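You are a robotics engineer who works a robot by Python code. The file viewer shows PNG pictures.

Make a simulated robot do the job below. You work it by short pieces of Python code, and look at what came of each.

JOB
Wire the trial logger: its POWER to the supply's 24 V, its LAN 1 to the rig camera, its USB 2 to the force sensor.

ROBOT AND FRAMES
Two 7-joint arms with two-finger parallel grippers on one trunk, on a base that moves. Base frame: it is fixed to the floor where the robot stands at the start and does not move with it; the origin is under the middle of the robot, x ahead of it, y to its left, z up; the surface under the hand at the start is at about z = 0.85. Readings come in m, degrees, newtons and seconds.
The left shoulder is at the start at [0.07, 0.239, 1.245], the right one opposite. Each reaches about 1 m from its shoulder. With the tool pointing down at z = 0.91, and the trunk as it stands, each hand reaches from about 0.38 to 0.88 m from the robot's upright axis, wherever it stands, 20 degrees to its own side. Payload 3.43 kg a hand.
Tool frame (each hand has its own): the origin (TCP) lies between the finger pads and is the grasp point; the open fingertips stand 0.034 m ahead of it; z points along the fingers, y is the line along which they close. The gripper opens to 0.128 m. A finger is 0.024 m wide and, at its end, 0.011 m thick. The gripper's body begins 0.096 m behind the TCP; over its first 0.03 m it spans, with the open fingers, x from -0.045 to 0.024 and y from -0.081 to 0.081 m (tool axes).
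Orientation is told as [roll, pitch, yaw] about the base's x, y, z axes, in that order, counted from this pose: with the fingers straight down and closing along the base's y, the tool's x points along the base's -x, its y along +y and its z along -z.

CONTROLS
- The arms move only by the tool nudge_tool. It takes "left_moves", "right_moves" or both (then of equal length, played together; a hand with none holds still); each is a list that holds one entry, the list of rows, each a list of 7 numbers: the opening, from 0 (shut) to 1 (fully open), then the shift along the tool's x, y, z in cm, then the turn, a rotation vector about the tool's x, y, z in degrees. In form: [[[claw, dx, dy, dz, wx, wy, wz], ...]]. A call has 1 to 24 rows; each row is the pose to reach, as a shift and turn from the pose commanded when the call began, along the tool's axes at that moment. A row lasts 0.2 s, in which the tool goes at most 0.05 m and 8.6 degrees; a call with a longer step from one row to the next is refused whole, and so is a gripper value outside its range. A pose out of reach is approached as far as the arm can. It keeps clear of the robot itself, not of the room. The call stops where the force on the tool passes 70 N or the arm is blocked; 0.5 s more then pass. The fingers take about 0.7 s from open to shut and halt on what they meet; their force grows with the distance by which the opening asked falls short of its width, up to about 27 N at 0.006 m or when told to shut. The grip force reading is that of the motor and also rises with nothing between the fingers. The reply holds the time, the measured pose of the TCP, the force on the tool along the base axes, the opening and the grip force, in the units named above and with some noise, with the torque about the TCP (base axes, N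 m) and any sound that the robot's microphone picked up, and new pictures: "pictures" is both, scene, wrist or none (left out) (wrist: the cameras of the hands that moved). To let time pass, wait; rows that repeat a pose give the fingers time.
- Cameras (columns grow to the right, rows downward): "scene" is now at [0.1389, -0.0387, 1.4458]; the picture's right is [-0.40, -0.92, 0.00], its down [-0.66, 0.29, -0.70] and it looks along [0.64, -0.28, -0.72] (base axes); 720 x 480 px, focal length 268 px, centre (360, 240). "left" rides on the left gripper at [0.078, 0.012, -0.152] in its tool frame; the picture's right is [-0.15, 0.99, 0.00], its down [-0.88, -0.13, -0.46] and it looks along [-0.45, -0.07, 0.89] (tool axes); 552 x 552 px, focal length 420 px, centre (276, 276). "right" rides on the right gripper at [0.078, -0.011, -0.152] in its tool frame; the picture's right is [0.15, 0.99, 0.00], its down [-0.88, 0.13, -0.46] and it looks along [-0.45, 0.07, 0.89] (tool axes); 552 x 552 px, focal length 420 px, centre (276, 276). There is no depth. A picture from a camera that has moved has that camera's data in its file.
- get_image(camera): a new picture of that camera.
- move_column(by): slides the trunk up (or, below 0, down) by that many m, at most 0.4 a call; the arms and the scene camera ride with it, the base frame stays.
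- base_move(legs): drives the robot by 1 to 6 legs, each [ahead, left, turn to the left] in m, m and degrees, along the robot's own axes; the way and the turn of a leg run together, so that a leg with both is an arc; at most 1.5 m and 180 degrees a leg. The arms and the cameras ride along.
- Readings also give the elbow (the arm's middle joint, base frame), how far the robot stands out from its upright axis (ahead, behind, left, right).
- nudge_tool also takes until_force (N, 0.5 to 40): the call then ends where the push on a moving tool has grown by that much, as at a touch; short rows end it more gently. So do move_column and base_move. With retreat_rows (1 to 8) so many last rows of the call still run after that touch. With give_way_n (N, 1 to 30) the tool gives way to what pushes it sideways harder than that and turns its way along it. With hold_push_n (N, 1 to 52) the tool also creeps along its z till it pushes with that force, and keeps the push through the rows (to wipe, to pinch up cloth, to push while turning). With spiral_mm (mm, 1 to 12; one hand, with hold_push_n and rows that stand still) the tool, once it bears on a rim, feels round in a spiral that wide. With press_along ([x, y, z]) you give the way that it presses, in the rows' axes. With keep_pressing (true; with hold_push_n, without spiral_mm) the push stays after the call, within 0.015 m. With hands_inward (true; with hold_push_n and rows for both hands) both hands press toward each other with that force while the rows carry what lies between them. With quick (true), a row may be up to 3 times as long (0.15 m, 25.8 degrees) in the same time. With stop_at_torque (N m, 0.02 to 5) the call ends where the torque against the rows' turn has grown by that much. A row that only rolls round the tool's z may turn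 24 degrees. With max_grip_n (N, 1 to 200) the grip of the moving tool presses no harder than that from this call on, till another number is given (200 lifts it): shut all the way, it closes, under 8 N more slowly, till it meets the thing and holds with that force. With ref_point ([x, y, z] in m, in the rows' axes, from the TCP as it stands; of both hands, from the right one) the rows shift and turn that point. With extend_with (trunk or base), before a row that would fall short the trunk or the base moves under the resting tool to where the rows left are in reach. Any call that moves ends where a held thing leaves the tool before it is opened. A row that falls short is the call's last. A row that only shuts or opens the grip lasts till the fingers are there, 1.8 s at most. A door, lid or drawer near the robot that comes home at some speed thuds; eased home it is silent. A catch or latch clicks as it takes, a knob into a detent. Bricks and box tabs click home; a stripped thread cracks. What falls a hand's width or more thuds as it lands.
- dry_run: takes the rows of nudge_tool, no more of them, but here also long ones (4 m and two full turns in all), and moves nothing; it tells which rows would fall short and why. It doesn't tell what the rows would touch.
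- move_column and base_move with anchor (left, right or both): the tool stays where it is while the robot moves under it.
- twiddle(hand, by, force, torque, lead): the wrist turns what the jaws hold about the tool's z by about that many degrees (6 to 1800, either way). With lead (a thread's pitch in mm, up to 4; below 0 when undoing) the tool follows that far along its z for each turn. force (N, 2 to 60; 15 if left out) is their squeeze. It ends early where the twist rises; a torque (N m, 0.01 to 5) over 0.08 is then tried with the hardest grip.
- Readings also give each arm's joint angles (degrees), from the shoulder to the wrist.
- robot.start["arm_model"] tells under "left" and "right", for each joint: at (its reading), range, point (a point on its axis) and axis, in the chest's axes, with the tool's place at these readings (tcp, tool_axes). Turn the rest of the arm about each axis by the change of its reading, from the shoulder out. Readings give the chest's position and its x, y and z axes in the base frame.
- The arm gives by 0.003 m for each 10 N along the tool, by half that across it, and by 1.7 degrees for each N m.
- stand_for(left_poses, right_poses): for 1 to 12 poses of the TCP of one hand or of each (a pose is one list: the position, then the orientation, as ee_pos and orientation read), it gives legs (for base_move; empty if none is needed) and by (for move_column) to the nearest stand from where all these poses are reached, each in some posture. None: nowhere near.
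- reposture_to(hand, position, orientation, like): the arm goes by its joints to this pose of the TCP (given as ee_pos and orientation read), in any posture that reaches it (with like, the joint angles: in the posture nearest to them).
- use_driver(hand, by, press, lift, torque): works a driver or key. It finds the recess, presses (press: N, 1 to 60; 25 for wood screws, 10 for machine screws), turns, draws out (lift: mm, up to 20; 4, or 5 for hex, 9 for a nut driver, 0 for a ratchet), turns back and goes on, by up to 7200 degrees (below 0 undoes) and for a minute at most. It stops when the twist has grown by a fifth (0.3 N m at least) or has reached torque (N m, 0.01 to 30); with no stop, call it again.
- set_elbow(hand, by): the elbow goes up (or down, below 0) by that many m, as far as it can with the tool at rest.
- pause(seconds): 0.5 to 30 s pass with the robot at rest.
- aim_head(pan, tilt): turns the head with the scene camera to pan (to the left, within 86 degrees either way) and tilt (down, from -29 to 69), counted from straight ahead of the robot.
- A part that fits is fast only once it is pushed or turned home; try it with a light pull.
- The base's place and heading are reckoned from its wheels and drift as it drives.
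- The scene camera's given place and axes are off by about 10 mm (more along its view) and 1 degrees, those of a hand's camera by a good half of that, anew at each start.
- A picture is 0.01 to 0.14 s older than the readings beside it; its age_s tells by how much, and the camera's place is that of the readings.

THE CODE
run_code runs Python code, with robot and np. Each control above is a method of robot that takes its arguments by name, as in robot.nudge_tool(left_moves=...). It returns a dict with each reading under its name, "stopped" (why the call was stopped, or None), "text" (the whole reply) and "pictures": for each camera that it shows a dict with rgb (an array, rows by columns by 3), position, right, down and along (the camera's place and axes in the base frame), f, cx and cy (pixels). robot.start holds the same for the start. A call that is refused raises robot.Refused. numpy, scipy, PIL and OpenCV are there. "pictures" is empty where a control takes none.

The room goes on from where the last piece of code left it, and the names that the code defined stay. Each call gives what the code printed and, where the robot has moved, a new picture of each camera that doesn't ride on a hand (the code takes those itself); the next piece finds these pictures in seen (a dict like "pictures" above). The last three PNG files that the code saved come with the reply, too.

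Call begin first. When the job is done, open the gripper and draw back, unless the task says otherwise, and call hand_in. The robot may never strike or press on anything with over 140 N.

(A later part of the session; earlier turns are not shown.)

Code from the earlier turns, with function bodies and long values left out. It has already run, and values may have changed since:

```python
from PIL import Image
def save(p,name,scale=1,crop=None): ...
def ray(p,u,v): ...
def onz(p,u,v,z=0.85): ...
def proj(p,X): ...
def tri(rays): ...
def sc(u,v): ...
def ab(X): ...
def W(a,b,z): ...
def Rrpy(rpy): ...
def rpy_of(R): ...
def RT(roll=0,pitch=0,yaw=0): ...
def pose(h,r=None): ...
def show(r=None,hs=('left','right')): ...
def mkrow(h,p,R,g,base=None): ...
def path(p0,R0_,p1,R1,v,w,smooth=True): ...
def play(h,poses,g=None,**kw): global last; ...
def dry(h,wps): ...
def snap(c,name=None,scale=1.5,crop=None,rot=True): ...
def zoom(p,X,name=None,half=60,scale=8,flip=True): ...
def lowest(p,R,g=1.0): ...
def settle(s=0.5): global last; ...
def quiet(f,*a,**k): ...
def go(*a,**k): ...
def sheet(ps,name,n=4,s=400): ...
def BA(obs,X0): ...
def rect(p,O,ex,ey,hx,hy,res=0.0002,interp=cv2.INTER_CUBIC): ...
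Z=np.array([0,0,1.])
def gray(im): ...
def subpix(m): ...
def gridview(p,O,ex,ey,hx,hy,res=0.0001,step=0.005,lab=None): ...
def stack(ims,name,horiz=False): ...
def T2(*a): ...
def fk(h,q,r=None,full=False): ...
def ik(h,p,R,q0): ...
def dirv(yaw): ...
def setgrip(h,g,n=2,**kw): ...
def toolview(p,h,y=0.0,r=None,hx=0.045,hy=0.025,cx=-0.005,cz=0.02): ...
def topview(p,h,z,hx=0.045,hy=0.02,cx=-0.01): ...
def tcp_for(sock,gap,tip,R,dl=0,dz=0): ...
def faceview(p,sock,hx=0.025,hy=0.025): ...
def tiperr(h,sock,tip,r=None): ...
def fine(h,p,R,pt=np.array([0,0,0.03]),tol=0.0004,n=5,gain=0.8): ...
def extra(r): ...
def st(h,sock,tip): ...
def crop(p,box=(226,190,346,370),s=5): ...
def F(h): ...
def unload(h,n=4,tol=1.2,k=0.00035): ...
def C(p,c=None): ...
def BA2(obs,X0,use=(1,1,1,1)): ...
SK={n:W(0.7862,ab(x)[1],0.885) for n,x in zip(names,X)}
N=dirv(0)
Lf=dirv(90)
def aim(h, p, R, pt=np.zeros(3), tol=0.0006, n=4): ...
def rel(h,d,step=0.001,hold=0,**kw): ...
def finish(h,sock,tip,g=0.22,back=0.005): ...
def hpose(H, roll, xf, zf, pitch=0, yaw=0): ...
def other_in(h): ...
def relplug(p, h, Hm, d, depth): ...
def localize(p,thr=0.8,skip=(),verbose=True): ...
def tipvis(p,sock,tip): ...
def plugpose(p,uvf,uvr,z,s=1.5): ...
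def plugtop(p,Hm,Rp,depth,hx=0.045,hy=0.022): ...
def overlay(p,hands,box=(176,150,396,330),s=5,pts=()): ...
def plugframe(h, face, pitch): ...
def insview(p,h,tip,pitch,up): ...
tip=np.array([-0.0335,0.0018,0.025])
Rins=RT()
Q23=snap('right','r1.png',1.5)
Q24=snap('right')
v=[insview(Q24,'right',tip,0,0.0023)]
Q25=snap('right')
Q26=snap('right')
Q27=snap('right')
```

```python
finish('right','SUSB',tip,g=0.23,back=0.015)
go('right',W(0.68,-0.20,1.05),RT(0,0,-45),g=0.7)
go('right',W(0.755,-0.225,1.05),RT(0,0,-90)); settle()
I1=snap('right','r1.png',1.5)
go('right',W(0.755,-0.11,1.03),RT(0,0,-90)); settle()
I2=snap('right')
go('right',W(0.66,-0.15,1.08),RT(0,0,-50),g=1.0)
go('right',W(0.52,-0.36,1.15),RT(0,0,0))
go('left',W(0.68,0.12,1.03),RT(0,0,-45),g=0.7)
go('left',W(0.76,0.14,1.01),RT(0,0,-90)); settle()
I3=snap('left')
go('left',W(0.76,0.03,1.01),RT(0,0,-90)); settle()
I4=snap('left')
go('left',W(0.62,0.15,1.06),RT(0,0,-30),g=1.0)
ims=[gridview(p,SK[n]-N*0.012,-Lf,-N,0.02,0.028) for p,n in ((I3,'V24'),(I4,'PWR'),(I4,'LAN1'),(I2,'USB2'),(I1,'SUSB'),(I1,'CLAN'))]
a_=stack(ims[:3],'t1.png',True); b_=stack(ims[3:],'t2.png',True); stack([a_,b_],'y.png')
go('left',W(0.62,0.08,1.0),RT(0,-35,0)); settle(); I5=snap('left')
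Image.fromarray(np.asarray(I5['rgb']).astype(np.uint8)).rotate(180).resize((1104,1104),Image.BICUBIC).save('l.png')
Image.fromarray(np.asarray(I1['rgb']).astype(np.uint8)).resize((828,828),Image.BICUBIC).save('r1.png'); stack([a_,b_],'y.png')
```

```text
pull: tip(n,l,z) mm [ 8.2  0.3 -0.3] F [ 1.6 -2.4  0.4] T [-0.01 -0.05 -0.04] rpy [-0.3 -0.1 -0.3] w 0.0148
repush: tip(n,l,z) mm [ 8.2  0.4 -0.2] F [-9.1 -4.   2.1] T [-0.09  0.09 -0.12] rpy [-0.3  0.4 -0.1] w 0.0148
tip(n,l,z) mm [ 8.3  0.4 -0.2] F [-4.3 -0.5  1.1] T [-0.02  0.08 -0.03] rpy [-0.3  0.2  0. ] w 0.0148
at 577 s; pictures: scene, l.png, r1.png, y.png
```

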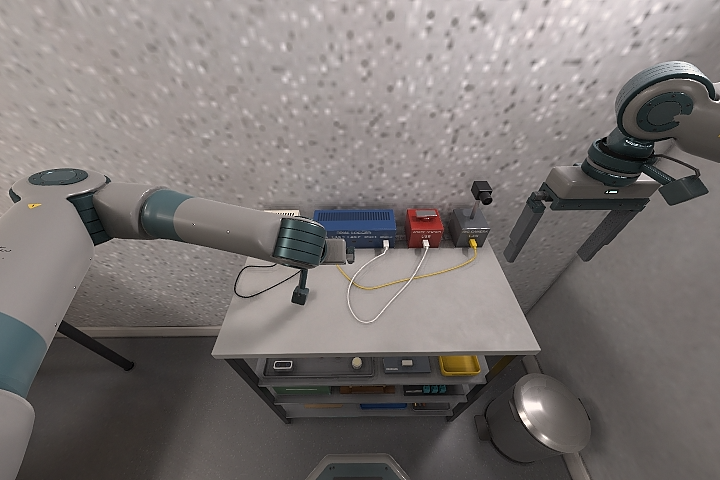

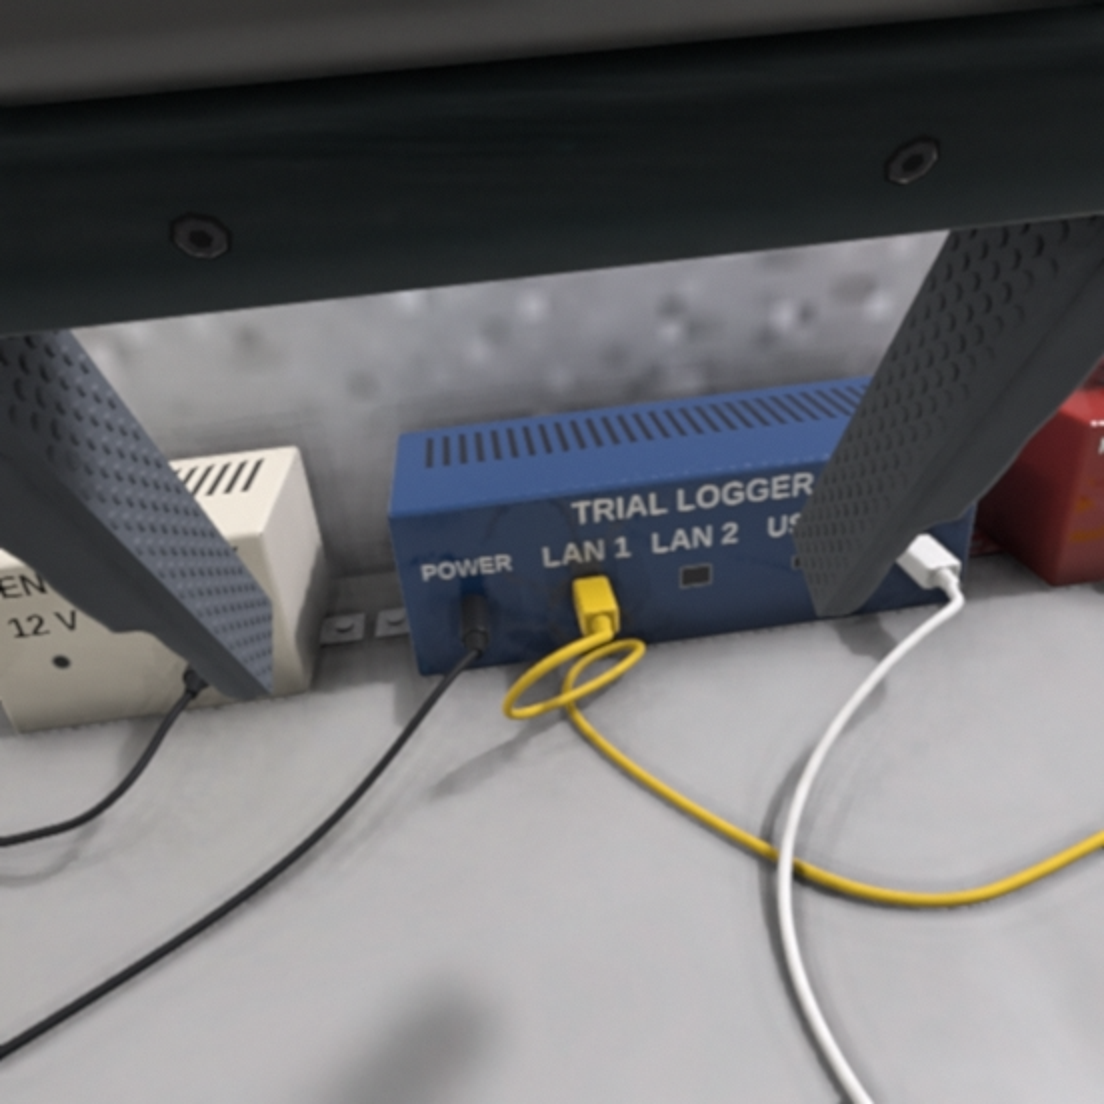

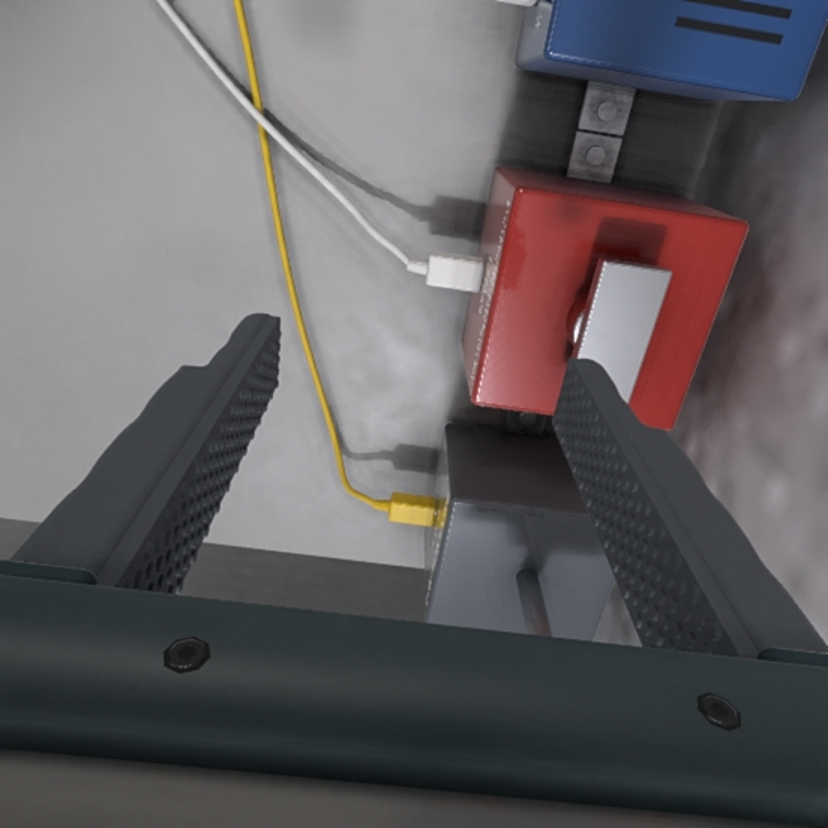

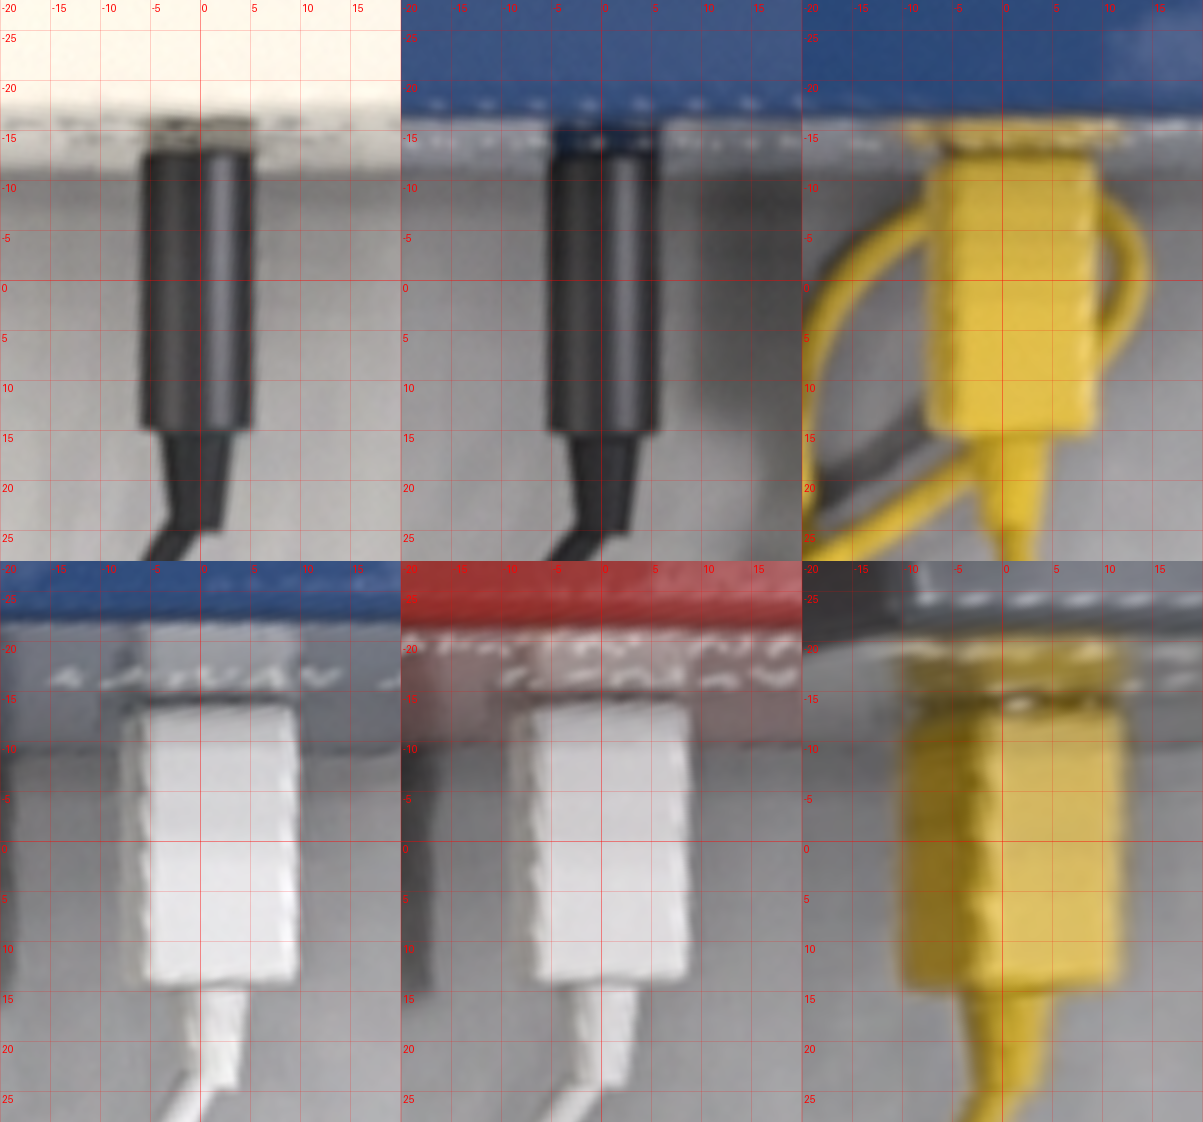

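```python
go('left',W(0.52,0.36,1.15),RT(0,0,0),g=1.0)
settle(5); show()
S3=snap('scene'); save(S3,'s.png',4,(200,170,560,370))
```

```text
left abz [0.5171 0.3601 1.1505] rpy [ 0.1 -0.1  0.1] F [0.2 0.6 1.1] T [-0.02 -0.01 -0.01] w 0.1282 gf 0.0 q [102.5, 68.1, -88.6, 124.6, 101.0, -98.0, 57.7] elb [0.3071 0.624  1.3347]
right abz [ 0.5194 -0.3578  1.1473] rpy [-0.3  0.4  0.1] F [-0.4 -0.6 -0.3] T [ 0.03 -0.03  0.  ] w 0.1282 gf 0.1 q [102.0, 66.7, -88.5, 123.8, -78.9, 98.0, -122.4] elb [ 0.3112 -0.624   1.3315]
at 586 s; pictures: scene, s.png
```

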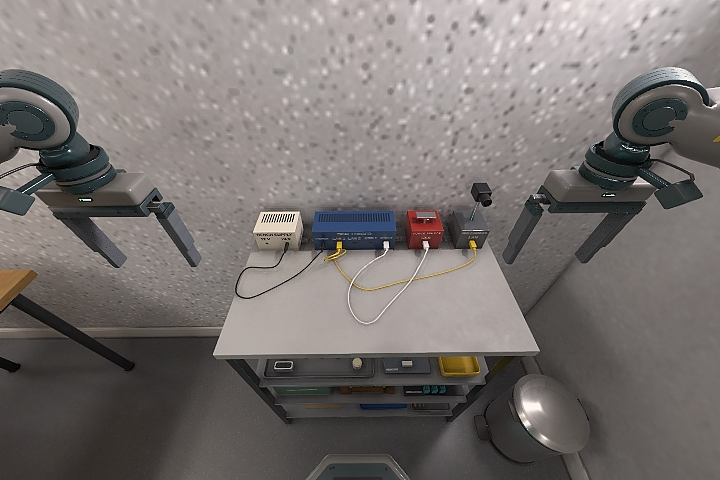

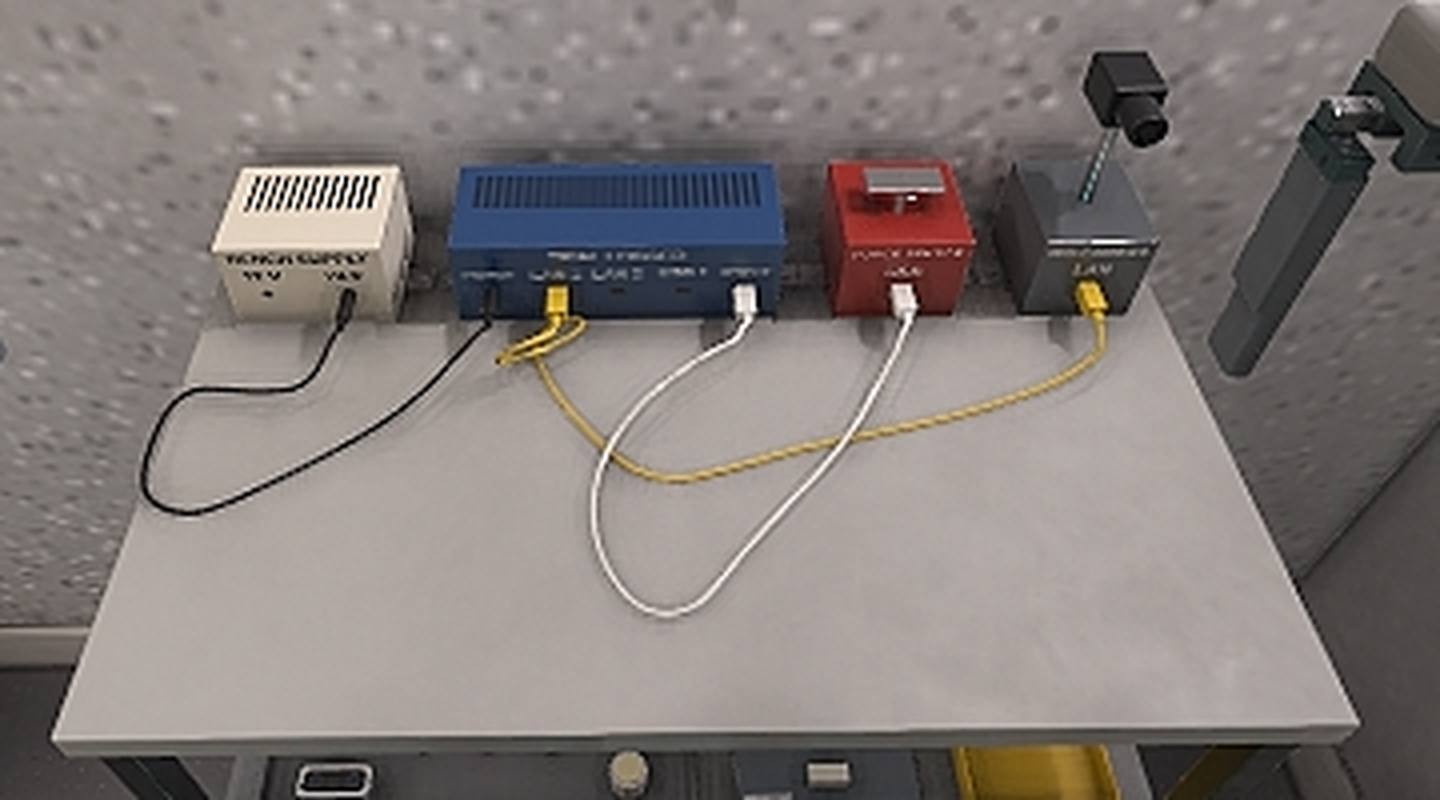

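Request:
hand_in()

```text
Handed in.
```

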